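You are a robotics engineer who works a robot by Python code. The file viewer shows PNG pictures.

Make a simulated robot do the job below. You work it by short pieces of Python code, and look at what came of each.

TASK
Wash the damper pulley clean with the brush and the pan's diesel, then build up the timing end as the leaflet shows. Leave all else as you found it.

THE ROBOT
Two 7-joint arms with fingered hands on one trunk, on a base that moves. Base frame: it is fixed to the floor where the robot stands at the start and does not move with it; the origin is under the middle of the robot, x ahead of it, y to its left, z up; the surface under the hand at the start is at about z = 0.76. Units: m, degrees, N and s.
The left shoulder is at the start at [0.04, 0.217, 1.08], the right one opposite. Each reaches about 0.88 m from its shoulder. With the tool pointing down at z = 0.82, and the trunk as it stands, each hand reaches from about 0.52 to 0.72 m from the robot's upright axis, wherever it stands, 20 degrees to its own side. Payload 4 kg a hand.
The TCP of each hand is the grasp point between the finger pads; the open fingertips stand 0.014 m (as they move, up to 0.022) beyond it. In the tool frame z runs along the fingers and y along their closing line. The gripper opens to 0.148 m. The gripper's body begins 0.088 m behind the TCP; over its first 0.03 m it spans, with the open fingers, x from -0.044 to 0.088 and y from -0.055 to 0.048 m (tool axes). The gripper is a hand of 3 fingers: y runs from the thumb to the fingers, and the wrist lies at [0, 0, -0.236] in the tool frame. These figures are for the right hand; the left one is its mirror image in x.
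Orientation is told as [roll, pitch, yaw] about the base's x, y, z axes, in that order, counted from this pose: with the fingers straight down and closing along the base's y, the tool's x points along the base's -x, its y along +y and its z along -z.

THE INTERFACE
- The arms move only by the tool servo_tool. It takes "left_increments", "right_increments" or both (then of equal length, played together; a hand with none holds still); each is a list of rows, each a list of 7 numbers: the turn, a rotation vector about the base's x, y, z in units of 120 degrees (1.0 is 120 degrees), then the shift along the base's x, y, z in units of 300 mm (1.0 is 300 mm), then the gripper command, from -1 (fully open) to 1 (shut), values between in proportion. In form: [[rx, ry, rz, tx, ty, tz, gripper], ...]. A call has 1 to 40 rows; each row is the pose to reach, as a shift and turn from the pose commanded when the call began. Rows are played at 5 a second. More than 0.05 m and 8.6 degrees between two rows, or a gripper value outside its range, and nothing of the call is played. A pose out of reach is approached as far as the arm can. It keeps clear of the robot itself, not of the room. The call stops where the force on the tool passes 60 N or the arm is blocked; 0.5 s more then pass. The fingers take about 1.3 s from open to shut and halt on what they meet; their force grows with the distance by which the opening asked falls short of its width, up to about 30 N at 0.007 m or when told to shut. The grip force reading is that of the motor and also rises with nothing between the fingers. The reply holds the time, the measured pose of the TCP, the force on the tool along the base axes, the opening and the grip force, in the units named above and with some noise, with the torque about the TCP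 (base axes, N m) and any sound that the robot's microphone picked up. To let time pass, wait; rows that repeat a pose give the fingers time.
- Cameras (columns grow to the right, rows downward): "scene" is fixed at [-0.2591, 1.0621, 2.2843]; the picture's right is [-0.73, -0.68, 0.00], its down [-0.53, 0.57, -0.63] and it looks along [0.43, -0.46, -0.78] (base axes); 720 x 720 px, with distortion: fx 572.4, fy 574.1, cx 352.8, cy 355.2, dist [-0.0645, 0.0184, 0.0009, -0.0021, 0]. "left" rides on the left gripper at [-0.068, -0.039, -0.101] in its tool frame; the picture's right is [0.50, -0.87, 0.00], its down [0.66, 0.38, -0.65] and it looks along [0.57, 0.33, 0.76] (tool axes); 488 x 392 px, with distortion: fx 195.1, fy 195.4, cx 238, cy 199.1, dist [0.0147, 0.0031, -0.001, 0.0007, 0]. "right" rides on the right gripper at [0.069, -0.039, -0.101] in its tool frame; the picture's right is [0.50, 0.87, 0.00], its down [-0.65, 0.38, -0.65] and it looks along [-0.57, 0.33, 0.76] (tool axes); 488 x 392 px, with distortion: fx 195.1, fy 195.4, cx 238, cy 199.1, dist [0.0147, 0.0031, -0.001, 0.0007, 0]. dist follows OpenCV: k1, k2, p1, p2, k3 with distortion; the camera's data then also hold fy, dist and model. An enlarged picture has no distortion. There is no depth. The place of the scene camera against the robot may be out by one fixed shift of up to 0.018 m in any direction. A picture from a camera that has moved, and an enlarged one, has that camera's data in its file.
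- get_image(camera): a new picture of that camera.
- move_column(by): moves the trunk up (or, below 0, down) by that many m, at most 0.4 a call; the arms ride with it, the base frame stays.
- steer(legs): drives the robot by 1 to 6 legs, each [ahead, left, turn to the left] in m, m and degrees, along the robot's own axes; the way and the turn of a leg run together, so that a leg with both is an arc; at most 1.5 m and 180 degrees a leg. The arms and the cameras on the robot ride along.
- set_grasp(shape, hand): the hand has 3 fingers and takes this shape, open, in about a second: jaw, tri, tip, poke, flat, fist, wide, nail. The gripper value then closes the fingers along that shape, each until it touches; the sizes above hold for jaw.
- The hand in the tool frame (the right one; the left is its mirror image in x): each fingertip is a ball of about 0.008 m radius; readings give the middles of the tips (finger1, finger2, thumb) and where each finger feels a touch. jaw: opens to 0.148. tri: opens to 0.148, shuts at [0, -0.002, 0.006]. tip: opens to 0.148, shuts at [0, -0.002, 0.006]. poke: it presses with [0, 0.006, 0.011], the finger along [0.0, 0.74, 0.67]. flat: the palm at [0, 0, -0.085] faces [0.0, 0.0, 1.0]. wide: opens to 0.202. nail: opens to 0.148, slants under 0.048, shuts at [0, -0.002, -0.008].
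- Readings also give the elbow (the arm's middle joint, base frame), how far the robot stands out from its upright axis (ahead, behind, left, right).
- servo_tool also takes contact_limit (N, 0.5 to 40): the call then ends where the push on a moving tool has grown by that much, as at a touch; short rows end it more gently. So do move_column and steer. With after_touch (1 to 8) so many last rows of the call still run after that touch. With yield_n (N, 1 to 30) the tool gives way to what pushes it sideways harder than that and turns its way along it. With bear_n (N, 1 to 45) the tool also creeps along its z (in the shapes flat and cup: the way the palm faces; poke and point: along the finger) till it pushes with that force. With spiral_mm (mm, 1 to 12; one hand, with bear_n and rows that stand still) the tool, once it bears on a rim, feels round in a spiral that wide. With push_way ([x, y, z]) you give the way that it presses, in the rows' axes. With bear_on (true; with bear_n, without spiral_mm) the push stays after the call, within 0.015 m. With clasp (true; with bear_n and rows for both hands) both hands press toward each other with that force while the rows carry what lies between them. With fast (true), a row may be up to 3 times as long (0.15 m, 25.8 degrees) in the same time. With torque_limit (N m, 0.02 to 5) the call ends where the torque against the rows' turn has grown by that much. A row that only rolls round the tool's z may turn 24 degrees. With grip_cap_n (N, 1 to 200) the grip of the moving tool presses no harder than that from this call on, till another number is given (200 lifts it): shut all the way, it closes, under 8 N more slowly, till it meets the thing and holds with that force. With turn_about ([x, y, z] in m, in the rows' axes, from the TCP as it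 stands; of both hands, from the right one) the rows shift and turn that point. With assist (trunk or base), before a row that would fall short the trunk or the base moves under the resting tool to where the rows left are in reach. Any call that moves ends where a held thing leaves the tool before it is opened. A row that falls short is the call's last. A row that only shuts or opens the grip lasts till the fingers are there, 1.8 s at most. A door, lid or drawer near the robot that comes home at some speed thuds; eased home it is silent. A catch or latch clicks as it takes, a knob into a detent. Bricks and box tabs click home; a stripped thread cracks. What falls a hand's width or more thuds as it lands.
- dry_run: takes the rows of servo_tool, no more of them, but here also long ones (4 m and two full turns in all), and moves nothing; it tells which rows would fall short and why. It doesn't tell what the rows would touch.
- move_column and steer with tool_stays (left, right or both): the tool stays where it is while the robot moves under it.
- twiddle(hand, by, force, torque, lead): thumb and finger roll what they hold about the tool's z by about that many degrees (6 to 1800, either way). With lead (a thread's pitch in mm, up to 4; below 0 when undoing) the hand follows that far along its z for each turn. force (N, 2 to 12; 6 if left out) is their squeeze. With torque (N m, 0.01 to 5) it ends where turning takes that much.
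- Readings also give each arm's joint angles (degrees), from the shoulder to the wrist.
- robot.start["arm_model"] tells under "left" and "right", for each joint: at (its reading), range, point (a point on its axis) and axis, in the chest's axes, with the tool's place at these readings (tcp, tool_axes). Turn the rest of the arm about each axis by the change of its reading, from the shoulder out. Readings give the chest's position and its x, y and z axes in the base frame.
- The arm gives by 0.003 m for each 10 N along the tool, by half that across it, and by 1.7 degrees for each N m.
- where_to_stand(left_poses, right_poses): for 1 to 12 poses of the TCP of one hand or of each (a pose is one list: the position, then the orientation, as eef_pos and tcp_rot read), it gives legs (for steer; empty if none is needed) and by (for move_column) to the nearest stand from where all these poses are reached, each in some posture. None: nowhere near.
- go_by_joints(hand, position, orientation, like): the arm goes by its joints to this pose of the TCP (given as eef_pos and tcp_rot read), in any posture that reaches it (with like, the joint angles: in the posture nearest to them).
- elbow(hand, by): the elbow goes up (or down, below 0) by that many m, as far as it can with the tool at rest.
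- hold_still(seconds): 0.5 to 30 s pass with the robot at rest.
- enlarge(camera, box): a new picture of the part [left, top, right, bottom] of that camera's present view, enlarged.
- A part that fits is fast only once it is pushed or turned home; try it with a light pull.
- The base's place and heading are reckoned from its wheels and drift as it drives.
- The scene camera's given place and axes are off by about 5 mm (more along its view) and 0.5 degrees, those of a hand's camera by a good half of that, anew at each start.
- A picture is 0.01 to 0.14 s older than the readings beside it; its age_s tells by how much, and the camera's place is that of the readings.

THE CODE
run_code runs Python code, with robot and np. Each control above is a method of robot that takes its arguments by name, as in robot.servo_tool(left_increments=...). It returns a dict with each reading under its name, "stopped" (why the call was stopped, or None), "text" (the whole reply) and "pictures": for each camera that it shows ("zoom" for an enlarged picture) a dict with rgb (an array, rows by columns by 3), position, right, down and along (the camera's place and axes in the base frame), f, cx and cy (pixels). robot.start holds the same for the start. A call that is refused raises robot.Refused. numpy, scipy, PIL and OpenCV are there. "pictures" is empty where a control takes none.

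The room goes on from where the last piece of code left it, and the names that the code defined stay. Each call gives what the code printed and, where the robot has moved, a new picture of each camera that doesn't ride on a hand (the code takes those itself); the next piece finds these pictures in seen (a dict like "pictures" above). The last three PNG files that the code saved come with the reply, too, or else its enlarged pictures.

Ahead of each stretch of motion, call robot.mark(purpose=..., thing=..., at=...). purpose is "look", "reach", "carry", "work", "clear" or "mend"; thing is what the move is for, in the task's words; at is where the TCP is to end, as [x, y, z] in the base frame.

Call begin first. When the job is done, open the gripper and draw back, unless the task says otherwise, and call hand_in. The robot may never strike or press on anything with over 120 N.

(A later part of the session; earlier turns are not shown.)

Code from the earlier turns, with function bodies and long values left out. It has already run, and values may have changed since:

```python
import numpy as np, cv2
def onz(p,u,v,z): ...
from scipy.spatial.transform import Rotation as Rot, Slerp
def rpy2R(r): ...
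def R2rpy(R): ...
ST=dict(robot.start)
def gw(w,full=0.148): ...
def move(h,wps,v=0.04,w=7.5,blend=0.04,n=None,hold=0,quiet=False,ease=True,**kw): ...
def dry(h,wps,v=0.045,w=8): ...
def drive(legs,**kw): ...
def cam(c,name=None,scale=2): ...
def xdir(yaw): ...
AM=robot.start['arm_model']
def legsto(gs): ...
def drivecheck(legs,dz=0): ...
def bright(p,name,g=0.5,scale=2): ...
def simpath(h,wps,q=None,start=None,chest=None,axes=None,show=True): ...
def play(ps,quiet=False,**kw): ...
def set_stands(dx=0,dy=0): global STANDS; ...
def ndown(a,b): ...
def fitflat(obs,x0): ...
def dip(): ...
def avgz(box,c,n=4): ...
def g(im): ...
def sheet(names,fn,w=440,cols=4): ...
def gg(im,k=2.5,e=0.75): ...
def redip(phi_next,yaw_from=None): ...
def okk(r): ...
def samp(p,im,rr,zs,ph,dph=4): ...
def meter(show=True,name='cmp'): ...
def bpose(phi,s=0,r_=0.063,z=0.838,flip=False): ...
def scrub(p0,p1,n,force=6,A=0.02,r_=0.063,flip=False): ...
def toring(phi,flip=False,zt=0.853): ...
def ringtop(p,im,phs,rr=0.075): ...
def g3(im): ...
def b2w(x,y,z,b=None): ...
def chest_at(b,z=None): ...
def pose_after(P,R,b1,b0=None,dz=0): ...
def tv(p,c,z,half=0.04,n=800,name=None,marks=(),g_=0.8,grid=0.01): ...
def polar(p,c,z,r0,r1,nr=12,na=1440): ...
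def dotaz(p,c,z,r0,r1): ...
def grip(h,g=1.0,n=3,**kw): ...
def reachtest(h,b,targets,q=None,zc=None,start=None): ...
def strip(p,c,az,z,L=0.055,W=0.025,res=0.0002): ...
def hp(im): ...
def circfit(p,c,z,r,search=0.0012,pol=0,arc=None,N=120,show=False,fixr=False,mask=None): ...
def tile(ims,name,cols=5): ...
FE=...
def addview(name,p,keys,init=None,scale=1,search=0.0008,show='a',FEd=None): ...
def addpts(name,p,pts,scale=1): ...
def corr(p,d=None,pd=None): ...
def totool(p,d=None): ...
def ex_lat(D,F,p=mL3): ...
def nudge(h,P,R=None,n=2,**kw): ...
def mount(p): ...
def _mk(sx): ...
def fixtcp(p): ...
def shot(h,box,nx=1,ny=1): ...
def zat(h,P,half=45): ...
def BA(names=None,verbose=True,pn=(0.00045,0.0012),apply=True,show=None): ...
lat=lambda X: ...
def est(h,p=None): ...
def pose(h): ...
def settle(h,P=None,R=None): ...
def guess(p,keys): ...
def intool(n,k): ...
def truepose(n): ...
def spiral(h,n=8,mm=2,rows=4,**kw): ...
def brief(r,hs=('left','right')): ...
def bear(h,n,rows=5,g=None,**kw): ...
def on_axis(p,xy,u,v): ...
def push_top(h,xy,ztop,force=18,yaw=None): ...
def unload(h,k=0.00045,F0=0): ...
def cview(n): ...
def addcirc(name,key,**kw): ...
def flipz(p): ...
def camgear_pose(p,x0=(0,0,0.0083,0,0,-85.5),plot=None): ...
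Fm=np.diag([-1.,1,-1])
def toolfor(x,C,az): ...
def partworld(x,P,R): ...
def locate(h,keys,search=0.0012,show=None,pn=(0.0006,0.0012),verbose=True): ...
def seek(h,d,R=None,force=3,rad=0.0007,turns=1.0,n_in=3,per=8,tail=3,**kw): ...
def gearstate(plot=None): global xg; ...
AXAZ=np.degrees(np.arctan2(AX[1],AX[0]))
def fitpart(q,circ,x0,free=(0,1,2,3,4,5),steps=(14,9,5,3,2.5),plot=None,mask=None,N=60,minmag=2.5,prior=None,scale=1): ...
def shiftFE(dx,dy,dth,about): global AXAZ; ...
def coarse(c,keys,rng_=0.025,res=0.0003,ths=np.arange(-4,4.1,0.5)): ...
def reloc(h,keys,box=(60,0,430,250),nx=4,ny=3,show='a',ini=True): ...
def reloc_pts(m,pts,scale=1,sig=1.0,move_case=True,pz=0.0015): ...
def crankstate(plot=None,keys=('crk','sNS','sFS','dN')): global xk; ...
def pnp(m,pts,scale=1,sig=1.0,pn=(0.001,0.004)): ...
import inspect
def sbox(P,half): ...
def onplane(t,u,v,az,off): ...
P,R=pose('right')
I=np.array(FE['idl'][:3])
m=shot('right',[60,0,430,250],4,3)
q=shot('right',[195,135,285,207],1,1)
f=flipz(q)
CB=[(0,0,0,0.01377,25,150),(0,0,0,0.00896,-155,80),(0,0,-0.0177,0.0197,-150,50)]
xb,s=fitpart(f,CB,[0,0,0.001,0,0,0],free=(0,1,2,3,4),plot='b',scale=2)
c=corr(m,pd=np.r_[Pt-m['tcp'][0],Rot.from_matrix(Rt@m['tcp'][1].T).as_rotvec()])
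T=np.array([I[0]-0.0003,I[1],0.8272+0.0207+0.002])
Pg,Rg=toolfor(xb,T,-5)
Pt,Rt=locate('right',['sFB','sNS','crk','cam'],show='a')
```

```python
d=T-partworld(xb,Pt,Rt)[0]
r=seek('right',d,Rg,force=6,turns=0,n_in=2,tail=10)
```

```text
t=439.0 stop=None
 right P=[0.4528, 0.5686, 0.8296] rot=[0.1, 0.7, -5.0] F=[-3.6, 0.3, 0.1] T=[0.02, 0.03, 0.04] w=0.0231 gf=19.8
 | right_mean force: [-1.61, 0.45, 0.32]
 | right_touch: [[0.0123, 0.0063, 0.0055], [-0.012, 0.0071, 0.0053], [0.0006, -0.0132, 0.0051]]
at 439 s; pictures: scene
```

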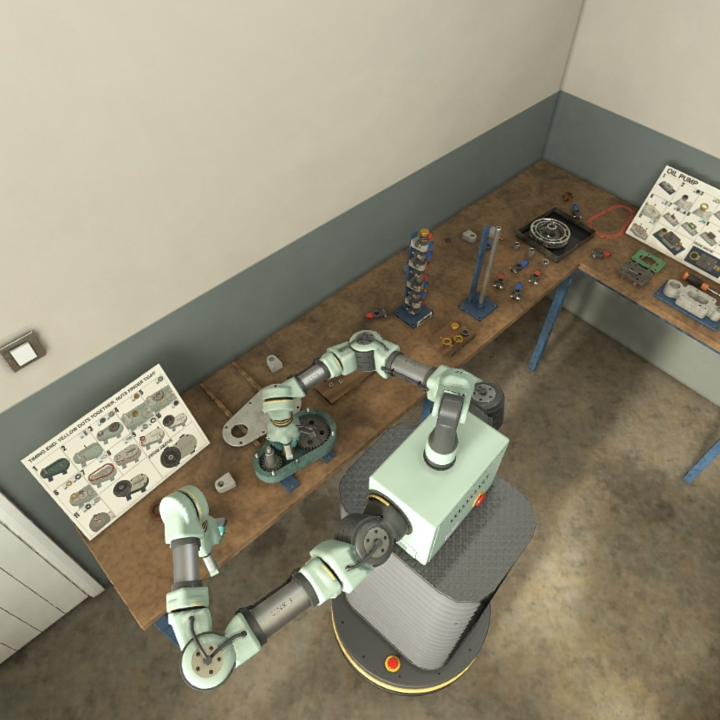

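```python
robot.mark(purpose='work',thing='brass bush',at=[I[0],I[1],0.82])
r=seek('right',[-0.0007,0],None,force=12,turns=0,n_in=1,tail=6)
q=shot('right',[150,70,340,220],2,2); bright(q,'a',0.8,1); print(q['tcp'][0])
```

```text
t=440.6 stop=None
 right P=[0.4524, 0.5685, 0.8185] rot=[0.1, 0.6, -5.2] F=[-1.8, -1.5, 12.6] T=[-0.06, 0.02, -0.01] w=0.0238 gf=20.0
 | right_mean force: [-0.91, -0.45, 6.76]
 | right_touch: [[0.0127, 0.0066, 0.0052], [-0.0118, 0.0069, 0.0044], [0.0009, -0.0141, 0.0058]]
[0.450615   0.56779287 0.81802845]
at 441 s; pictures: scene, a.png
```

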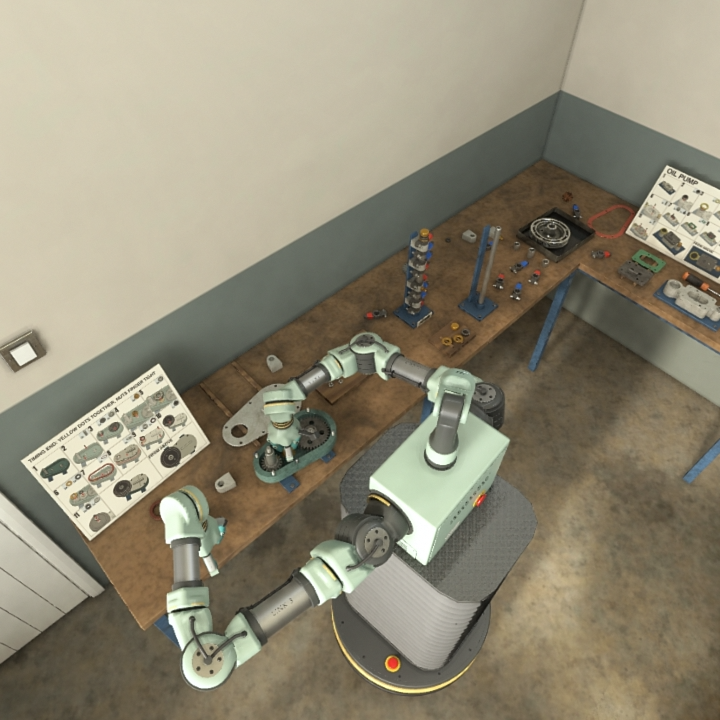

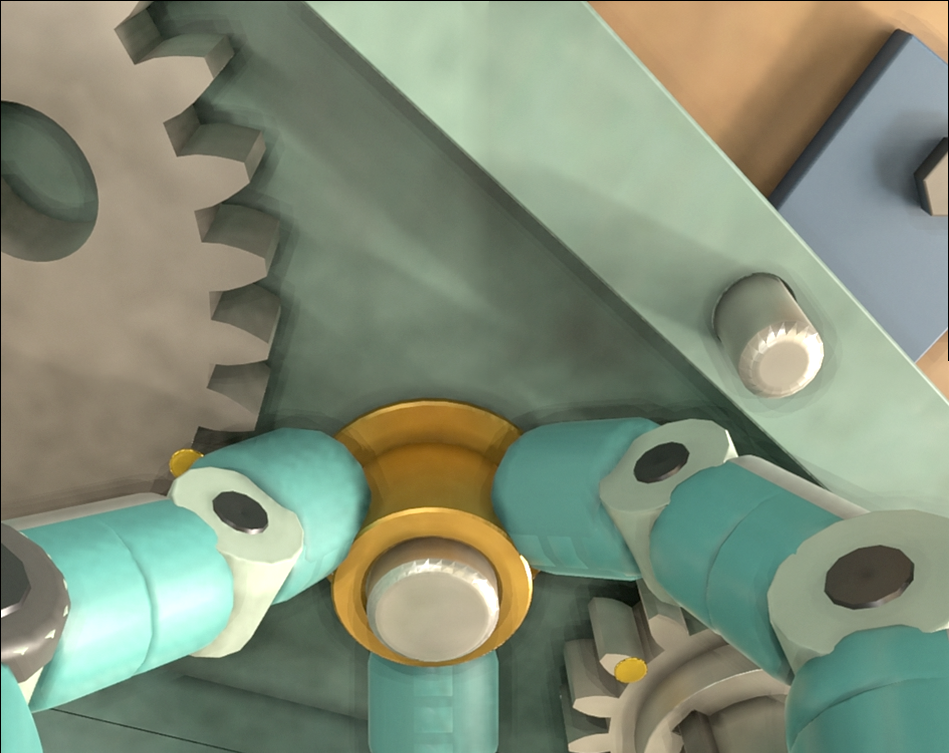

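```python
print(ST['stands out'],ST['trunk travel left (down, up)'],ST['chest position'])
a=zat('scene',[0.696,-0.314,0.77],14); bright(a,'a',0.7,1)
b=zat('scene',[0.27,-1.17,0.76],35); bright(b,'b',0.8,1)
c_=zat('scene',[0.5,-0.5,0.76],110); bright(c_,'c',0.8,1)
```

```text
[0.527, 0.276, 0.649, 0.277] [-0.31, 0.195] [-0.0098, 0.5078, 1.1387]
at 441 s; pictures: a.png, b.png, c.png
```

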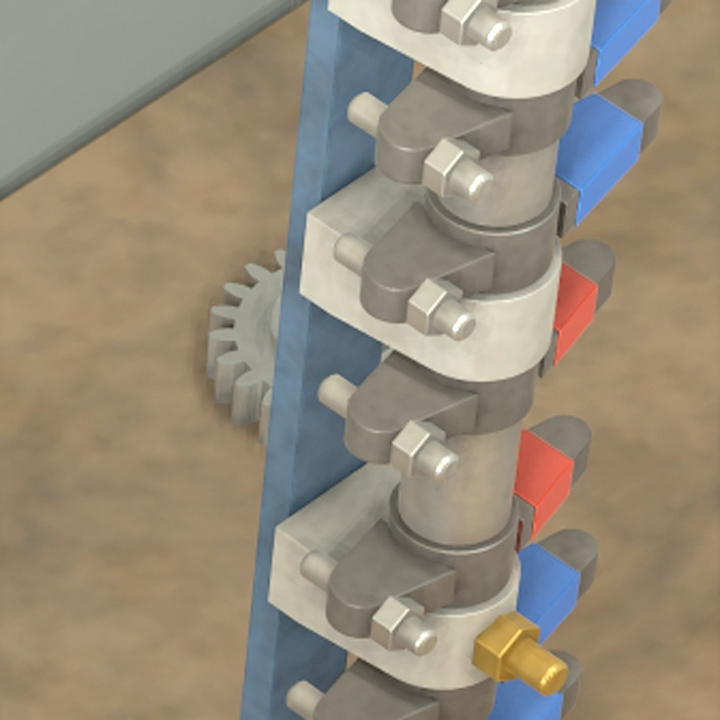

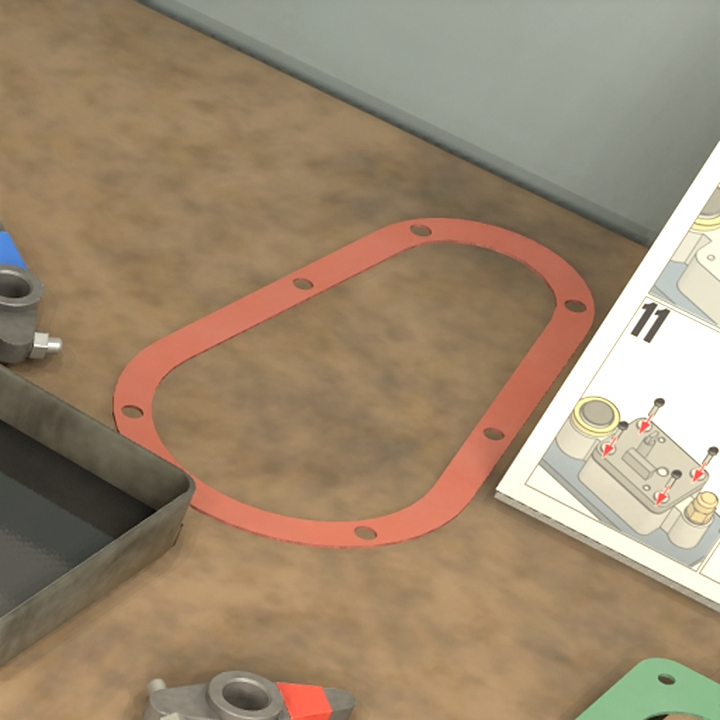

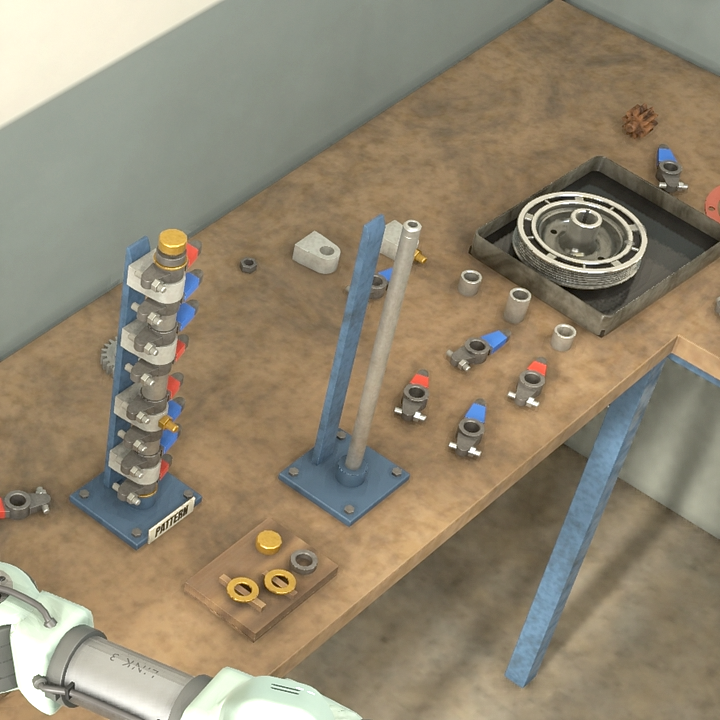

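```python
pg=b
H={k:onz(pg,u,v,0.762) for k,(u,v) in dict(bigA=(132,411),bigB=(365,533),dA=(303,284),dB=(494,434),smA=(421,231),smB=(575,306)).items()}
for k,v in H.items(): print(k,np.round(v,4))
big=(H['bigA']+H['bigB'])/2; sm=(H['smA']+H['smB'])/2; e=(sm-big)[:2]; L=np.linalg.norm(e); e/=L; print('L',L,'az',np.degrees(np.arctan2(e[1],e[0])))
n=np.array([e[1],-e[0]])  # right of the axis (cam->crank) = 'far' on the case
for k,v in H.items(): print(k,'s %.4f t %.4f'%((v-sm)[:2]@e+0.022,(v-sm)[:2]@n))
e0=xdir(AXAZ)[:2]; n0=np.array([e0[1],-e0[0]])
for k in ['dF','dN','sFS','sNS','sFB','sNB']: d=np.array(FE[k][:2])-FE['crk'][:2]; print(k,'s %.4f t %.4f'%(d@e0,d@n0))
tv(pg,[0.27,-1.15],0.762,0.2,900,'a',grid=0.05)
print([np.round(onz(c_,u,v,0.7604),3) for u,v in[(280,670),(672,338),(719,362),(560,2),(0,360)]], np.round(onz(c_,520,682,0),3))
```

```text
bigA [ 0.3256 -1.0687  0.762 ]
bigB [ 0.2125 -1.0605  0.762 ]
dA [ 0.3132 -1.203   0.762 ]
dB [ 0.2023 -1.161   0.762 ]
smA [ 0.2923 -1.2752  0.762 ]
smB [ 0.2168 -1.2704  0.762 ]
L 0.20871998018125482 az -93.98071128384657
bigA s -0.1866 t -0.0567
bigB s -0.1868 t 0.0567
dA s -0.0517 t -0.0536
dB s -0.0859 t 0.0598
smA s 0.0218 t -0.0379
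smB s 0.0222 t 0.0379
dF s -0.0855 t 0.0594
dN s -0.0515 t -0.0536
sFS s 0.0222 t 0.0380
sNS s 0.0220 t -0.0380
sFB s -0.1866 t 0.0567
sNB s -0.1868 t -0.0563
[array([ 0.286, -0.054,  0.76 ]), array([ 0.239, -0.806,  0.76 ]), array([ 0.175, -0.805,  0.76 ]), array([ 0.729, -1.365,  0.76 ]), array([ 0.822, -0.212,  0.76 ])] [ 0.266 -0.848  0.   ]
at 441 s; pictures: a.png
```

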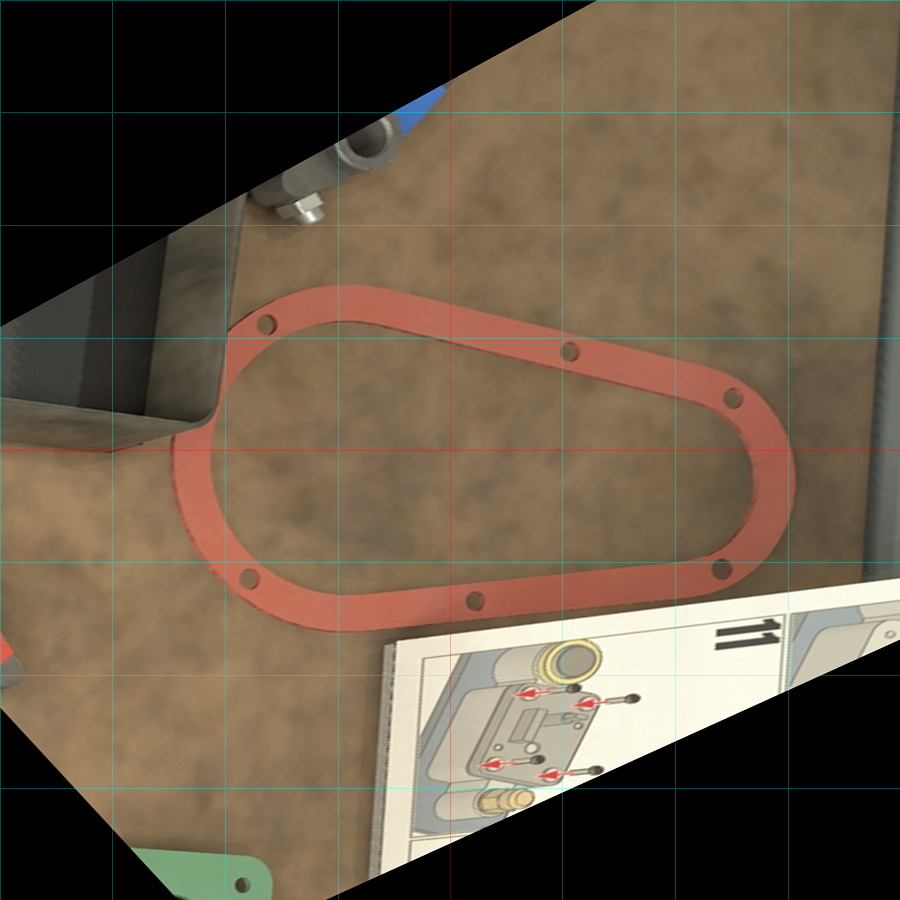

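```python
set_stands(0,0)
print(AM['right']['range'])
qs=simpath('right',[([0.452,0.568,0.93],None,None),(b2w(0.36,-0.2,0.96),[0,0,0],None),(b2w(0.27,-0.45,0.97),[0,0,0],None)])
for b in [(0.0,-0.40,35),(0.0,-0.43,30),(-0.02,-0.45,25),(0.0,-0.46,40)]:
    print(b); st=(b2w(0.27,-0.45,0.97,b),rpy2R([0,0,b[2]]))
    for yw in (35,80): reachtest('right',b,[('idler',[0.696,-0.314,0.778],yw)],q=qs,start=st)
for b in [(-0.03,-0.55,-90),(-0.03,-0.53,-100),(-0.02,-0.55,-80)]:
    print(b)
    for yw in (-130,-70,-10): reachtest('left',b,[('gasket',[0.325,-1.165,0.762],yw)])
```

```text
[[-66.0, 170.0], [-23.0, 147.0], [-147.0, 147.0], [2.0, 144.0], [-164.0, 164.0], [-164.0, 164.0], [-172.0, 172.0]]
right q [  98.   95.  -83.  130. -126.  127.   79.] elbow [ 0.012 -0.074  1.144] err 0.0001 clear (0.197, [0.31, 0.06, 1.15], (0.55, -0.135))
(0.0, -0.4, 35)
  idler      q [  77.   32.  -87.   50. -124.   95.   80.] elbow [ 0.51 -0.51  1.07] err 0.000 clr 0.109
  idler      q [  78.   32.  -91.   50. -121.   93.   36.] elbow [ 0.51 -0.51  1.07] err 0.000 clr 0.11
(0.0, -0.43, 30)
  idler      q [  78.   15.  -88.   28. -123.   95.   69.] elbow [ 0.48 -0.48  1.07] err 0.000 clr 0.072
  idler      q [  79.   15.  -92.   28. -119.   94.   25.] elbow [ 0.48 -0.48  1.07] err 0.000 clr 0.072
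(-0.02, -0.45, 25)
  idler      q [  80.    0.  -99.    8. -110.   93.   60.] elbow [ 0.42 -0.45  1.07] err 0.037 clr 0.031
  idler      q [  80.    0. -104.    8. -104.   93.   15.] elbow [ 0.42 -0.45  1.07] err 0.037 clr 0.031
(0.0, -0.46, 40)
  idler      q [  77.   31.  -87.   46. -124.   95.   81.] elbow [ 0.51 -0.52  1.07] err 0.000 clr 0.115
  idler      q [  78.   31.  -91.   46. -121.   93.   37.] elbow [ 0.52 -0.52  1.07] err 0.000 clr 0.115
(-0.03, -0.55, -90)
  gasket     q [  84.   32. -113.   48.  -99.   80. -139.] elbow [ 0.36 -0.91  1.1 ] err 0.000 clr 0.217
  gasket     q [  83.   33. -109.   48. -102.   82.  -79.] elbow [ 0.36 -0.9   1.09] err 0.000 clr 0.217
  gasket     q [  81.   33. -105.   48. -107.   84.  -20.] elbow [ 0.36 -0.9   1.08] err 0.000 clr 0.217
(-0.03, -0.53, -100)
  gasket     q [  85.   46. -114.   55.  -98.   78. -135.] elbow [ 0.37 -0.91  1.11] err 0.000 clr 0.261
  gasket     q [  84.   47. -111.   55. -101.   79.  -75.] elbow [ 0.37 -0.91  1.1 ] err 0.000 clr 0.261
  gasket     q [  82.   47. -107.   55. -105.   81.  -16.] elbow [ 0.38 -0.91  1.09] err 0.000 clr 0.261
(-0.02, -0.55, -80)
  gasket     q [  79.    6. -111.   11.  -96.   89. -162.] elbow [ 0.27 -0.9   1.06] err 0.001 clr 0.143
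  gasket     q [  79.    6. -108.   11. -100.   90. -102.] elbow [ 0.27 -0.9   1.06] err 0.001 clr 0.143
  gasket     q [  78.    6. -104.   11. -104.   91.  -42.] elbow [ 0.27 -0.9   1.06] err 0.001 clr 0.143
at 441 s; pictures: none, as the robot has not moved
```

```python
P=unload('right'); P0,R=est('right')
robot.mark(purpose='clear',thing='brass bush',at=b2w(0.29,-0.45,0.97).round(3).tolist())
ps=[(P0+[0,0,0.001]+(P0-P)*0,R,gw(0.029))]*3
r=play({'right':ps},quiet=True)
P,R=pose('right')
r=move('right',[(P+[0,0,0.03],None,gw(0.030)),(P+[0,-0.01,0.085],None,gw(0.04)),(b2w(0.38,-0.22,0.96),[0,0,0],gw(0.07)),(b2w(0.29,-0.45,0.97),[0,0,0],gw(0.09))],v=0.045,blend=0.03)
legs=legsto([(-0.09,-0.15,0),(0.0,-0.42,37)]); print(legs); drivecheck(legs)
a=zat('scene',[0.452,0.567,0.81],16); bright(a,'a',0.8,1)
```

```text
t=445.9 stop=None
 right P=[0.2722, 0.0539, 0.9696] rot=[0.1, -0.1, -0.3] F=[-0.1, 0.9, -0.1] T=[-0.02, 0.03, -0.02] w=0.0880 gf=0.0
[[-0.0740994297701401, -0.6593387265760892, 0.8], [-0.0003288119507787045, -0.2896108846047198, 37.0]]
left (0.373, [0.31, 0.26, 1.09], (0.55, -0.135), [-0.09, -0.15, 0.0])
right (0.091, [0.27, -0.31, 1.01], (0.388, -0.325), [-0.06, 0.11, -0.32])
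end [ 0.   -0.42 37.  ]
at 446 s; pictures: scene, a.png
```

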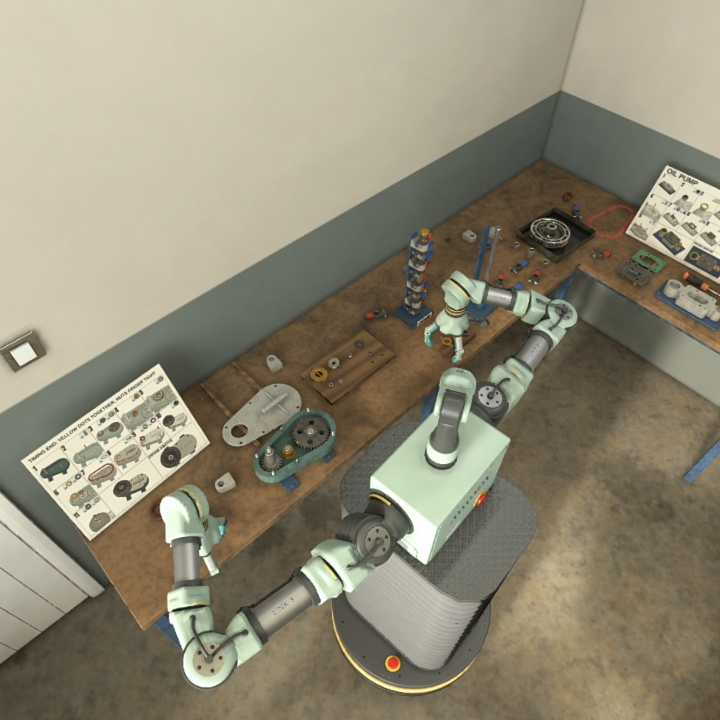

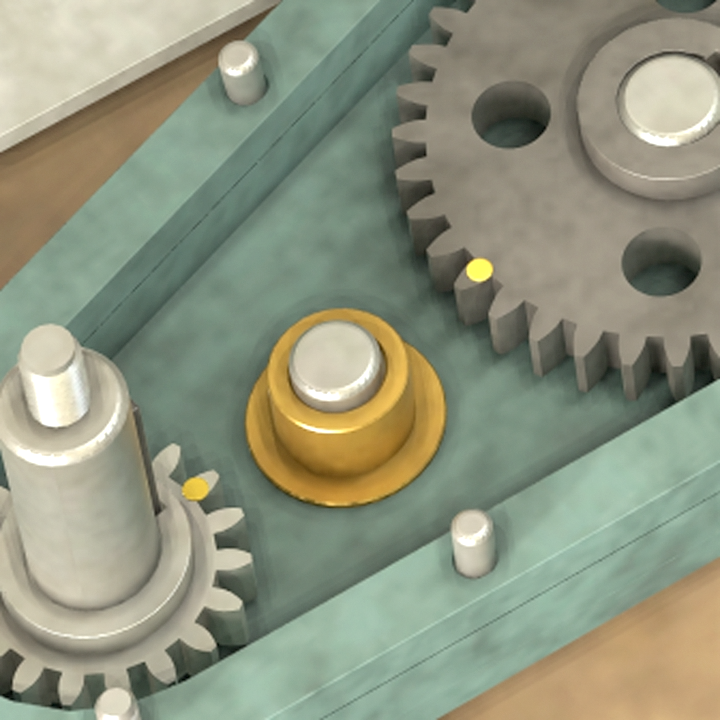

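```python
FE0={k:list(v) for k,v in FE.items()}; AXAZ0=AXAZ; B0=list(ST['robot x, y, heading'])
robot.mark(purpose='reach',thing='idler gear',at=[0.696,-0.314,0.78])
r=drive(legs)
pr=cam('right','a',2)
```

```text
t=455.6 stop=stopped in leg 2: the robot was blocked (the scanner: something stands in the base's way); the commanded pose is now the measured one
 left P=[0.0302, 0.1302, 0.9813] rot=[0.0, -0.2, 43.2] F=[0.5, 0.1, -0.6] T=[0.01, -0.02, 0.0] w=0.0475 gf=0.0
 right P=[0.4789, -0.6322, 0.9696] rot=[0.2, -0.1, 33.8] F=[-0.5, 0.5, 0.7] T=[0.0, 0.01, -0.05] w=0.0880 gf=0.1
 | stops so far: 1
 base [-0.0057, -0.4162, 33.1] chest [-0.0084, -0.4117, 1.1382] out [0.429, 0.276, 0.647, 0.65]
at 456 s; pictures: scene, a.png
```

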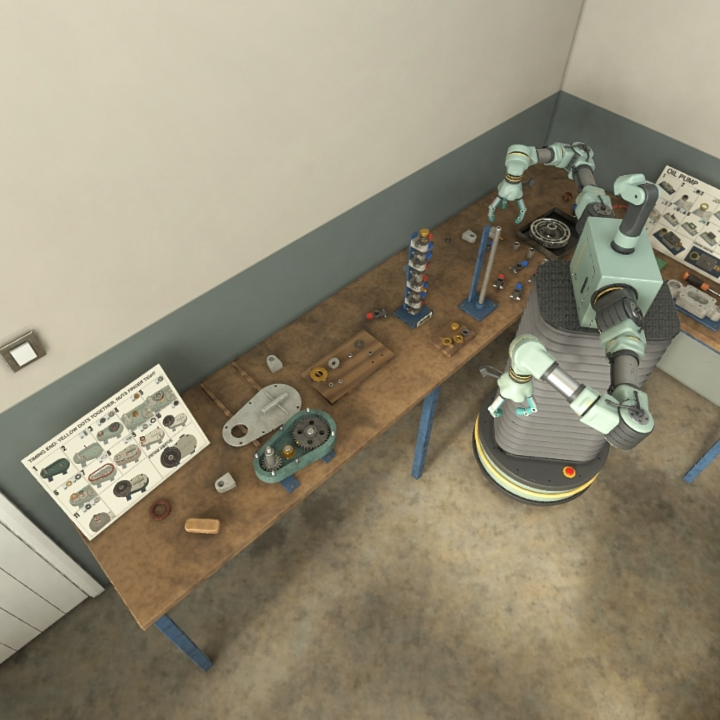

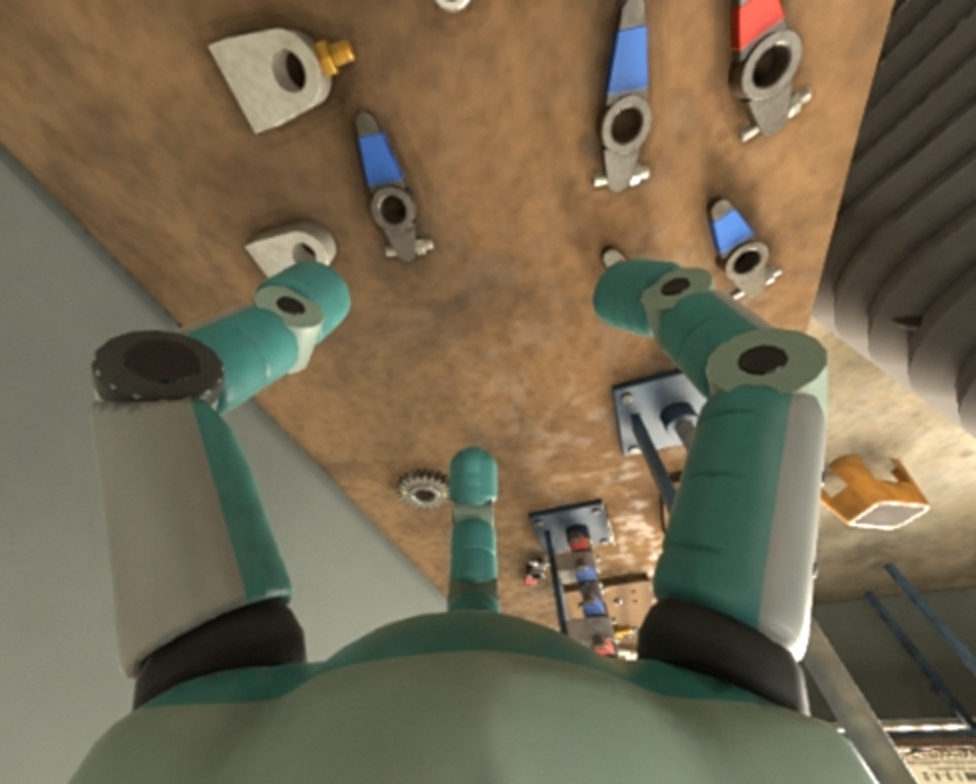

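```python
q=shot('right',[190,226,236,263]); c=corr(q); bright(q,'a',0.8,2)
print(onz(c,230,200,0.776))
m=shot('right',[240,160,400,340],2,2); bright(m,'b',0.7,1)
tv(c,onz(c,230,200,0.776),0.776,0.05,700,'c')
```

```text
[ 0.68195575 -0.36546914  0.776     ]
at 456 s; pictures: a.png, b.png, c.png
```

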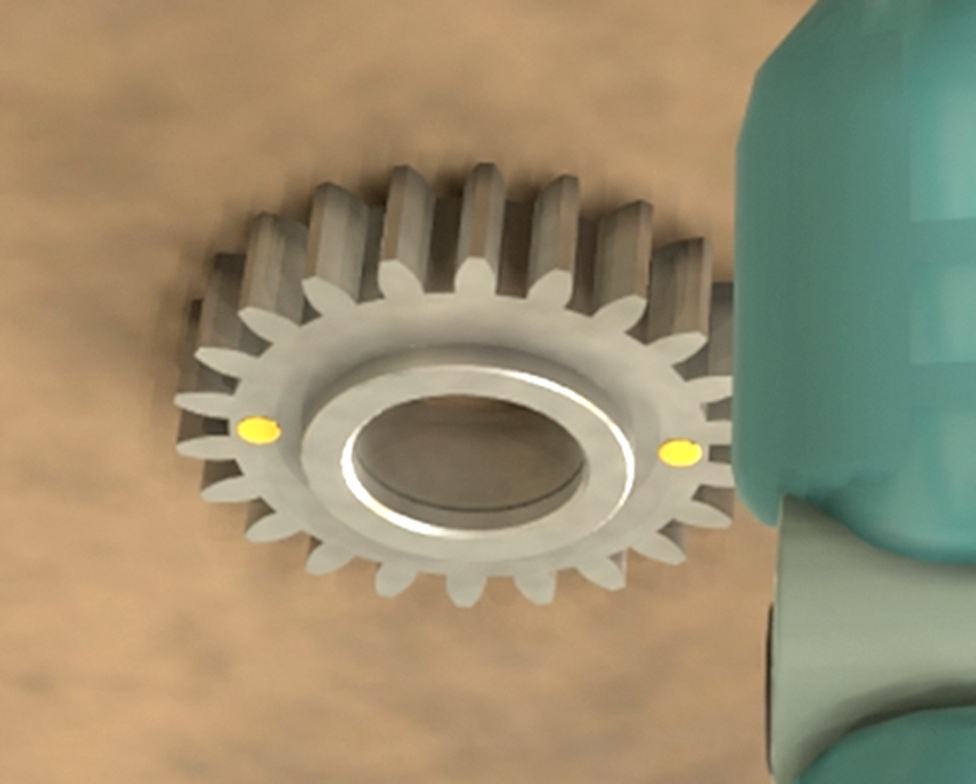

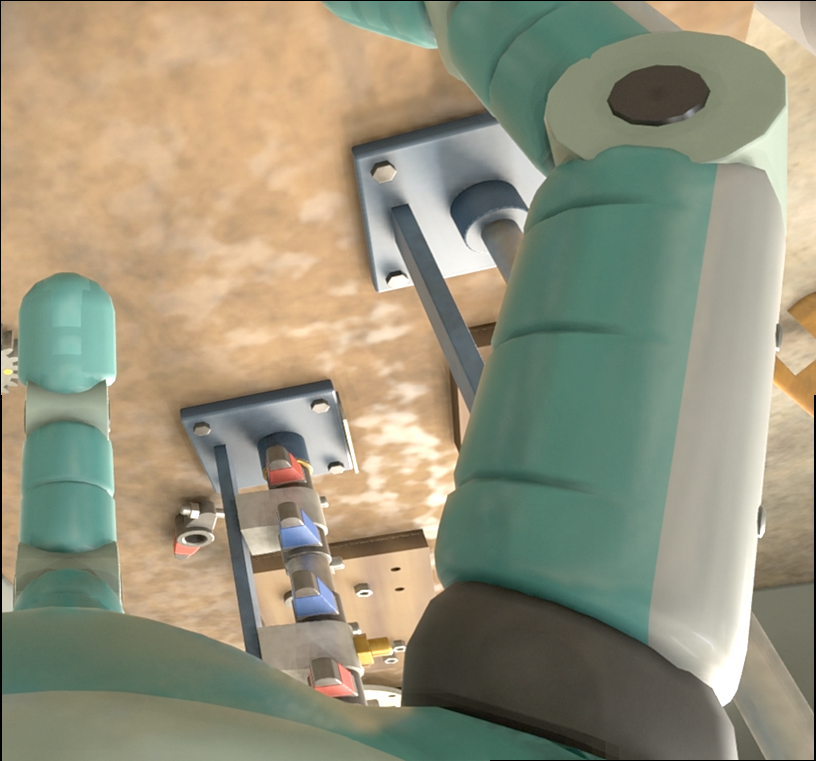

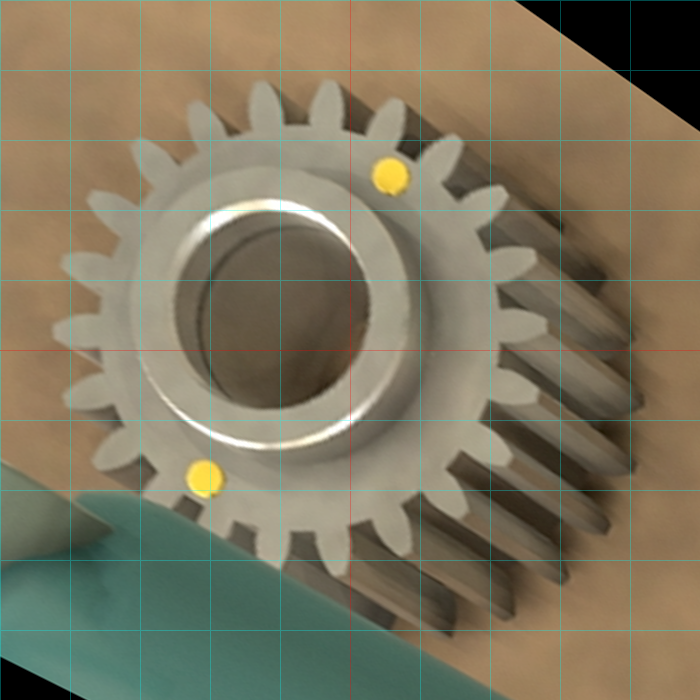

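```python
cm=corr(m); sB=onz(cm,400,208,0.772); sA=onz(cm,221,447,0.772); print(sB,sA)
print(onz(c_,325,462,0.772))
qi=q; ci=corr(qi)
G=onz(ci,230,200,0.776); G[:2]+=[(350-327)/7000,(350-299)/7000]
for z in(0.7745,):
    print(dotaz(ci,G,0.776,0.022,0.028))
print(G)
off=sB[:2]-onz(c_,325,462,0.772)[:2]; print(off); set_stands(*off)
simpath('right',[([0.62,-0.46,0.92],[0,0,50],None),([G[0],G[1],0.83],[0,0,58.5],None),([G[0],G[1],0.778],[0,0,58.5],None)])
dry('right',[([0.62,-0.46,0.92],[0,0,50],None),([G[0],G[1],0.83],[0,0,58.5],None),([G[0],G[1],0.778],[0,0,58.5],None)]);
```

```text
[ 0.41519225 -0.37440196  0.772     ] [ 0.57549749 -0.19481041  0.772     ]
[ 0.4240679  -0.32786615  0.772     ]
[148.6, -31.6]
[ 0.68524146 -0.35818343  0.776     ]
[-0.00887565 -0.04653581]
right q [  77.   34.  -87.   54. -125.   95.   56.] elbow [ 0.497 -0.558  1.067] err 0.0000 clear (0.104, [0.45, -0.56, 1.08], (np.float64(0.4211243507931254), np.float64(-0.38153581383631324)))
dry: every row is in reach
right fingertips at the last pose, as now bent (base frame): [[0.639, -0.383, 0.772], [0.686, -0.306, 0.772], [0.729, -0.385, 0.772]]
at 456 s; pictures: scene
```

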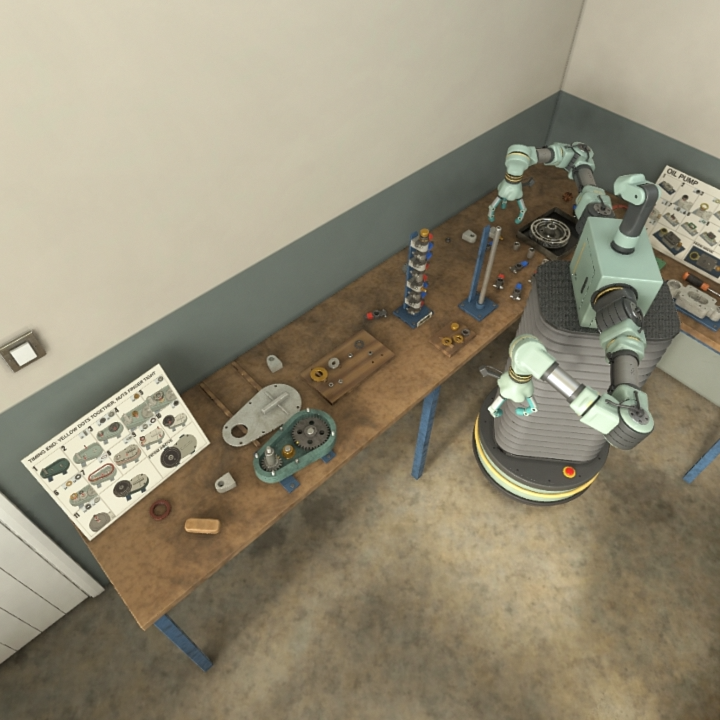

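```python
robot.mark(purpose='reach',thing='idler gear',at=[G[0],G[1],0.778])
r=move('right',[([0.62,-0.46,0.91],[0,0,50],None),([G[0],G[1]-0.005,0.85],[0,0,58.5],None),([G[0],G[1],0.812],[0,0,58.5],gw(0.09))],v=0.04,blend=0.03)
q=shot('right',[160,90,320,220],2,2); c=corr(q); bright(q,'a',0.8,1)
for z in (0.778,0.780): print(circfit(c,G,z,0.020,0.003,arc=(88,80)),circfit(c,G,z,0.014,0.002,arc=(-92,70)))
tv(c,G,0.776,0.045,700,'b')
```

```text
t=459.4 stop=None
 right P=[0.6839, -0.359, 0.8112] rot=[0.1, 0.0, 58.7] F=[0.6, 1.0, 0.0] T=[0.0, 0.03, -0.04] w=0.0881 gf=0.1
 | stops so far: 1
(array([ 0.68687055, -0.35415983,  0.778     ]), np.float64(0.014758846244917285), 0.56) (array([ 0.68762146, -0.35261589,  0.778     ]), np.float64(0.020200616221538015), 0.55)
(array([ 0.68681775, -0.35543266,  0.78      ]), np.float64(0.014537905229016171), 0.56) (array([ 0.68629451, -0.35678384,  0.78      ]), np.float64(0.017441433268628855), 0.49)
at 459 s; pictures: scene, a.png, b.png
```

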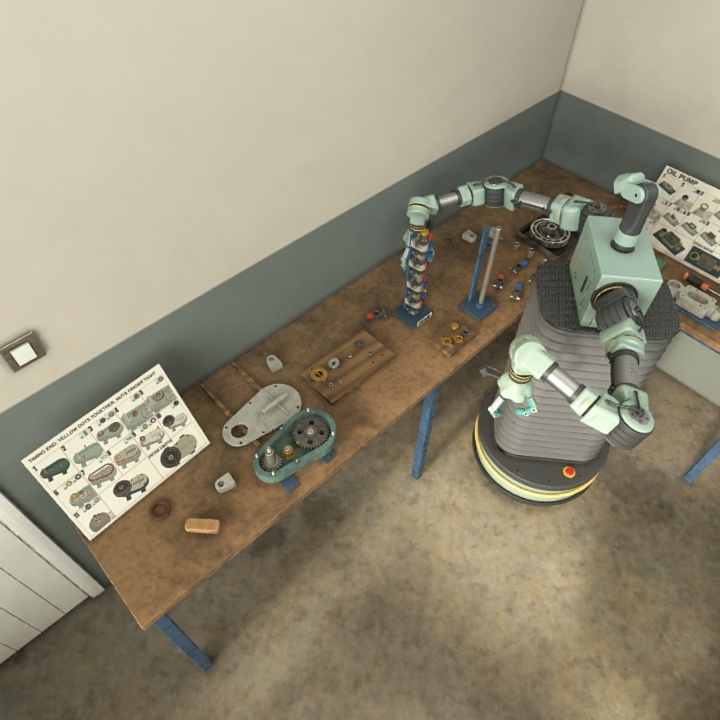

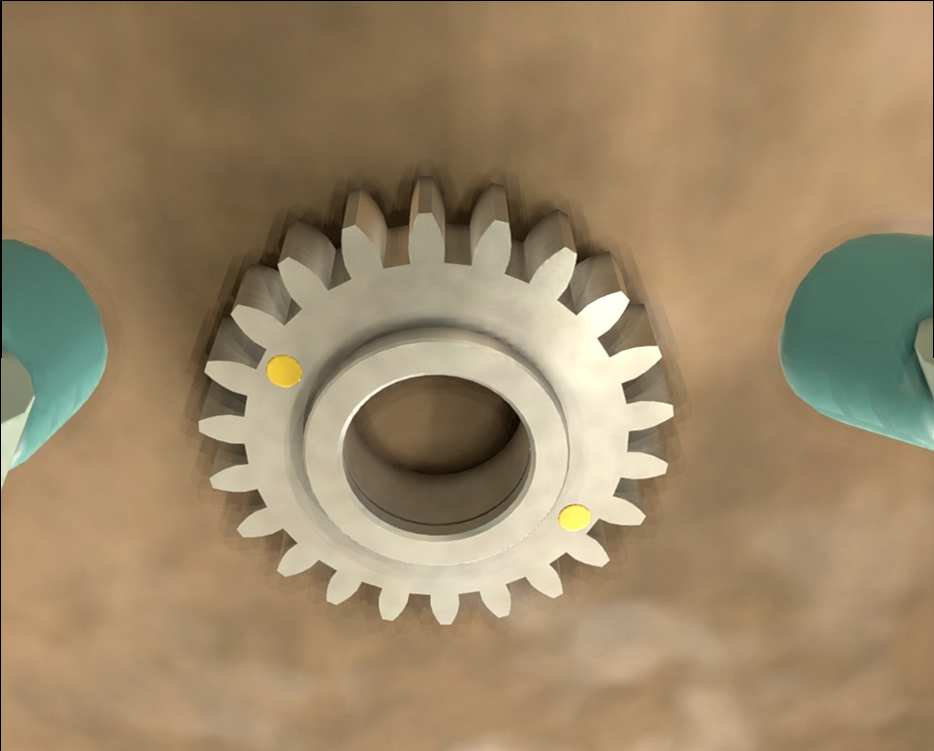

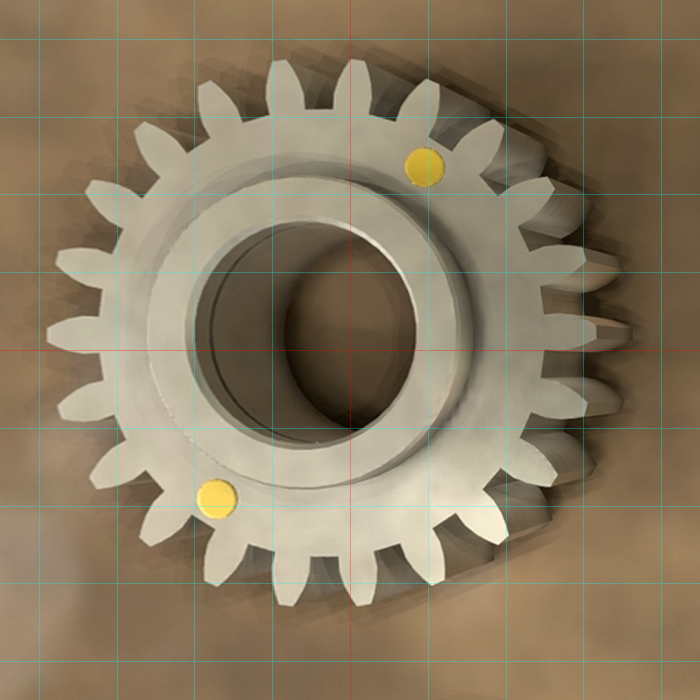

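```python
G=np.array([0.6874,-0.3536,0.7744]); settle('right',*q['tcp']); print(q['tcp'][0],q['read'][0])
r=move('right',[([G[0],G[1],0.795],[0,0,58.3],gw(0.086)),([G[0],G[1],0.777],[0,0,58.3],gw(0.082))],v=0.016,blend=0.006)
print(est('right')[0])
r=grip('right',1.0,2,grip_cap_n=22)
q=shot('right',[140,90,340,260],2,2); bright(q,'a',0.8,1); print(q['tcp'][0])
```

```text
[ 0.68510784 -0.35991032  0.81113259] [ 0.6839 -0.359   0.8112]
t=460.8 stop=None
 right P=[0.6881, -0.3521, 0.7772] rot=[0.1, 0.0, 58.7] F=[-0.8, 0.1, 0.3] T=[0.0, 0.0, -0.01] w=0.0817 gf=0.2
 | stops so far: 1
[ 0.68799899 -0.35277357  0.77776177]
t=462.5 stop=None
 right P=[0.6878, -0.3527, 0.7777] rot=[0.2, 0.0, 58.7] F=[0.1, -0.5, -0.5] T=[0.01, 0.02, -0.01] w=0.0620 gf=22.1
 | right_mean force: [0.16, -0.21, -0.08]
 | right_touch: [[0.032, 0.0183, 0.005], [-0.0323, 0.0174, 0.0048], [0.0005, -0.0334, 0.0053]]
 | stops so far: 1
 tips [[0.0353, 0.0187, 0.0052], [-0.0353, 0.0198, 0.0048], [0.0002, -0.0352, 0.005]]
[ 0.68739681 -0.3530225   0.77742793]
at 462 s; pictures: scene, a.png
```

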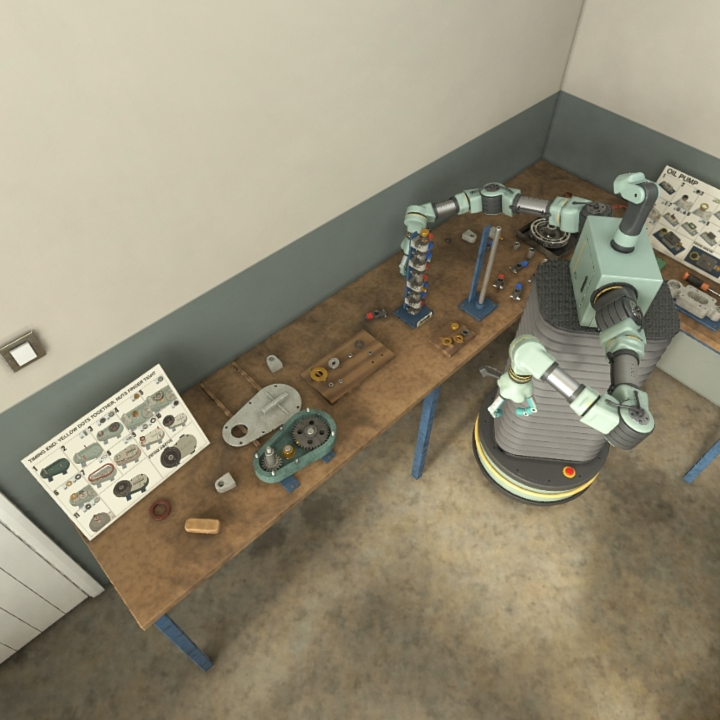

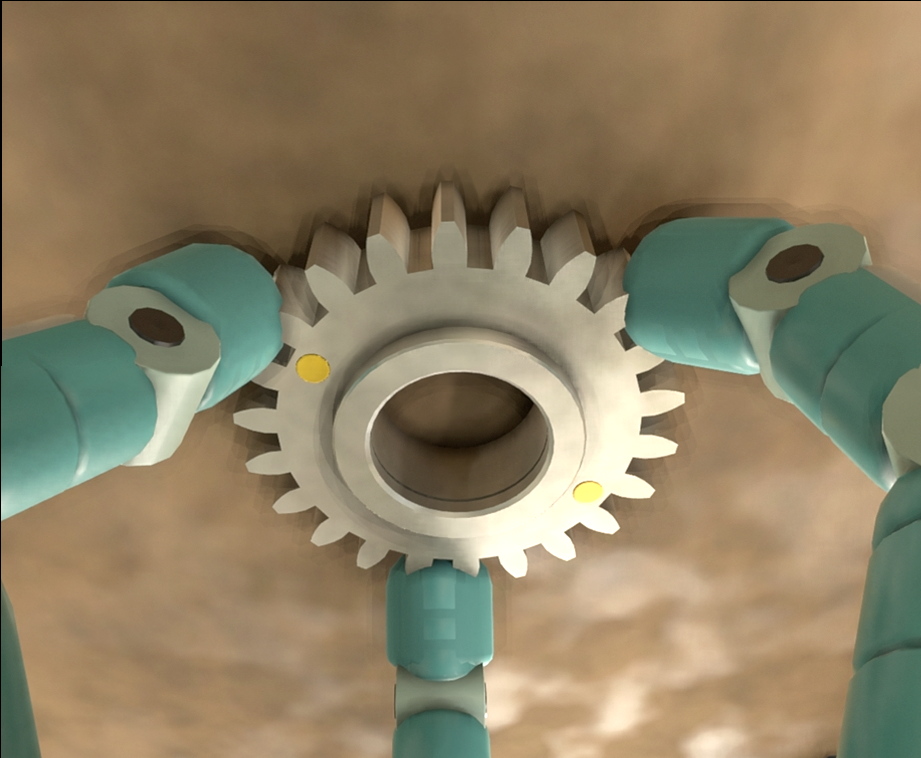

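```python
q0=q; P,R=pose('right')
robot.mark(purpose='carry',thing='idler gear',at=[0.453,0.567,0.842])
r=move('right',[(P+[-0.002,-0.004,0.035],None,None)],v=0.015)
q=shot('right',[140,90,340,260],2,2); bright(q,'a',0.8,1)
CI=[(0,0,0.003,0.014,-150,70),(0,0,0.003,0.0198,30,80)]
def idlerpose(q,x0=(0,0,-0.003,0,0,-90),plot=None):
    """tooth outline fit of the idler's top face in the flipped tool frame"""
    f=flipz(q); x,s=fitpart(f,[(0,0,0.003,0.014,-60,70),(0,0,0.003,0.0198,120,80)],x0,free=(0,1),steps=(10,6,3),plot=plot)
    return x,s,dotaz(f,x[:3],x[2],0.022,0.028)
print(idlerpose(q0)); print(idlerpose(q,plot='b'))
```

```text
t=463.8 stop=None
 right P=[0.6848, -0.357, 0.812] rot=[0.1, 0.0, 58.7] F=[-0.3, 0.6, -2.4] T=[-0.02, 0.02, 0.0] w=0.0620 gf=22.4
 | right_touch: [[0.0318, 0.019, 0.0054], [-0.032, 0.0182, 0.0048], [-0.0004, -0.0322, 0.0048]]
 | stops so far: 1
(array([ 4.24793824e-04,  2.49694674e-03, -3.00000000e-03,  0.00000000e+00,
        0.00000000e+00, -9.00000000e+01]), 'n 47 med 0.15 mm, good 0.60', [91.4, -89.8])
(array([ 8.28869312e-04,  3.07430468e-03, -3.00000000e-03,  0.00000000e+00,
        0.00000000e+00, -9.00000000e+01]), 'n 49 med 0.19 mm, good 0.51', [92.2, -90.3])
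at 464 s; pictures: scene, a.png, b.png
```

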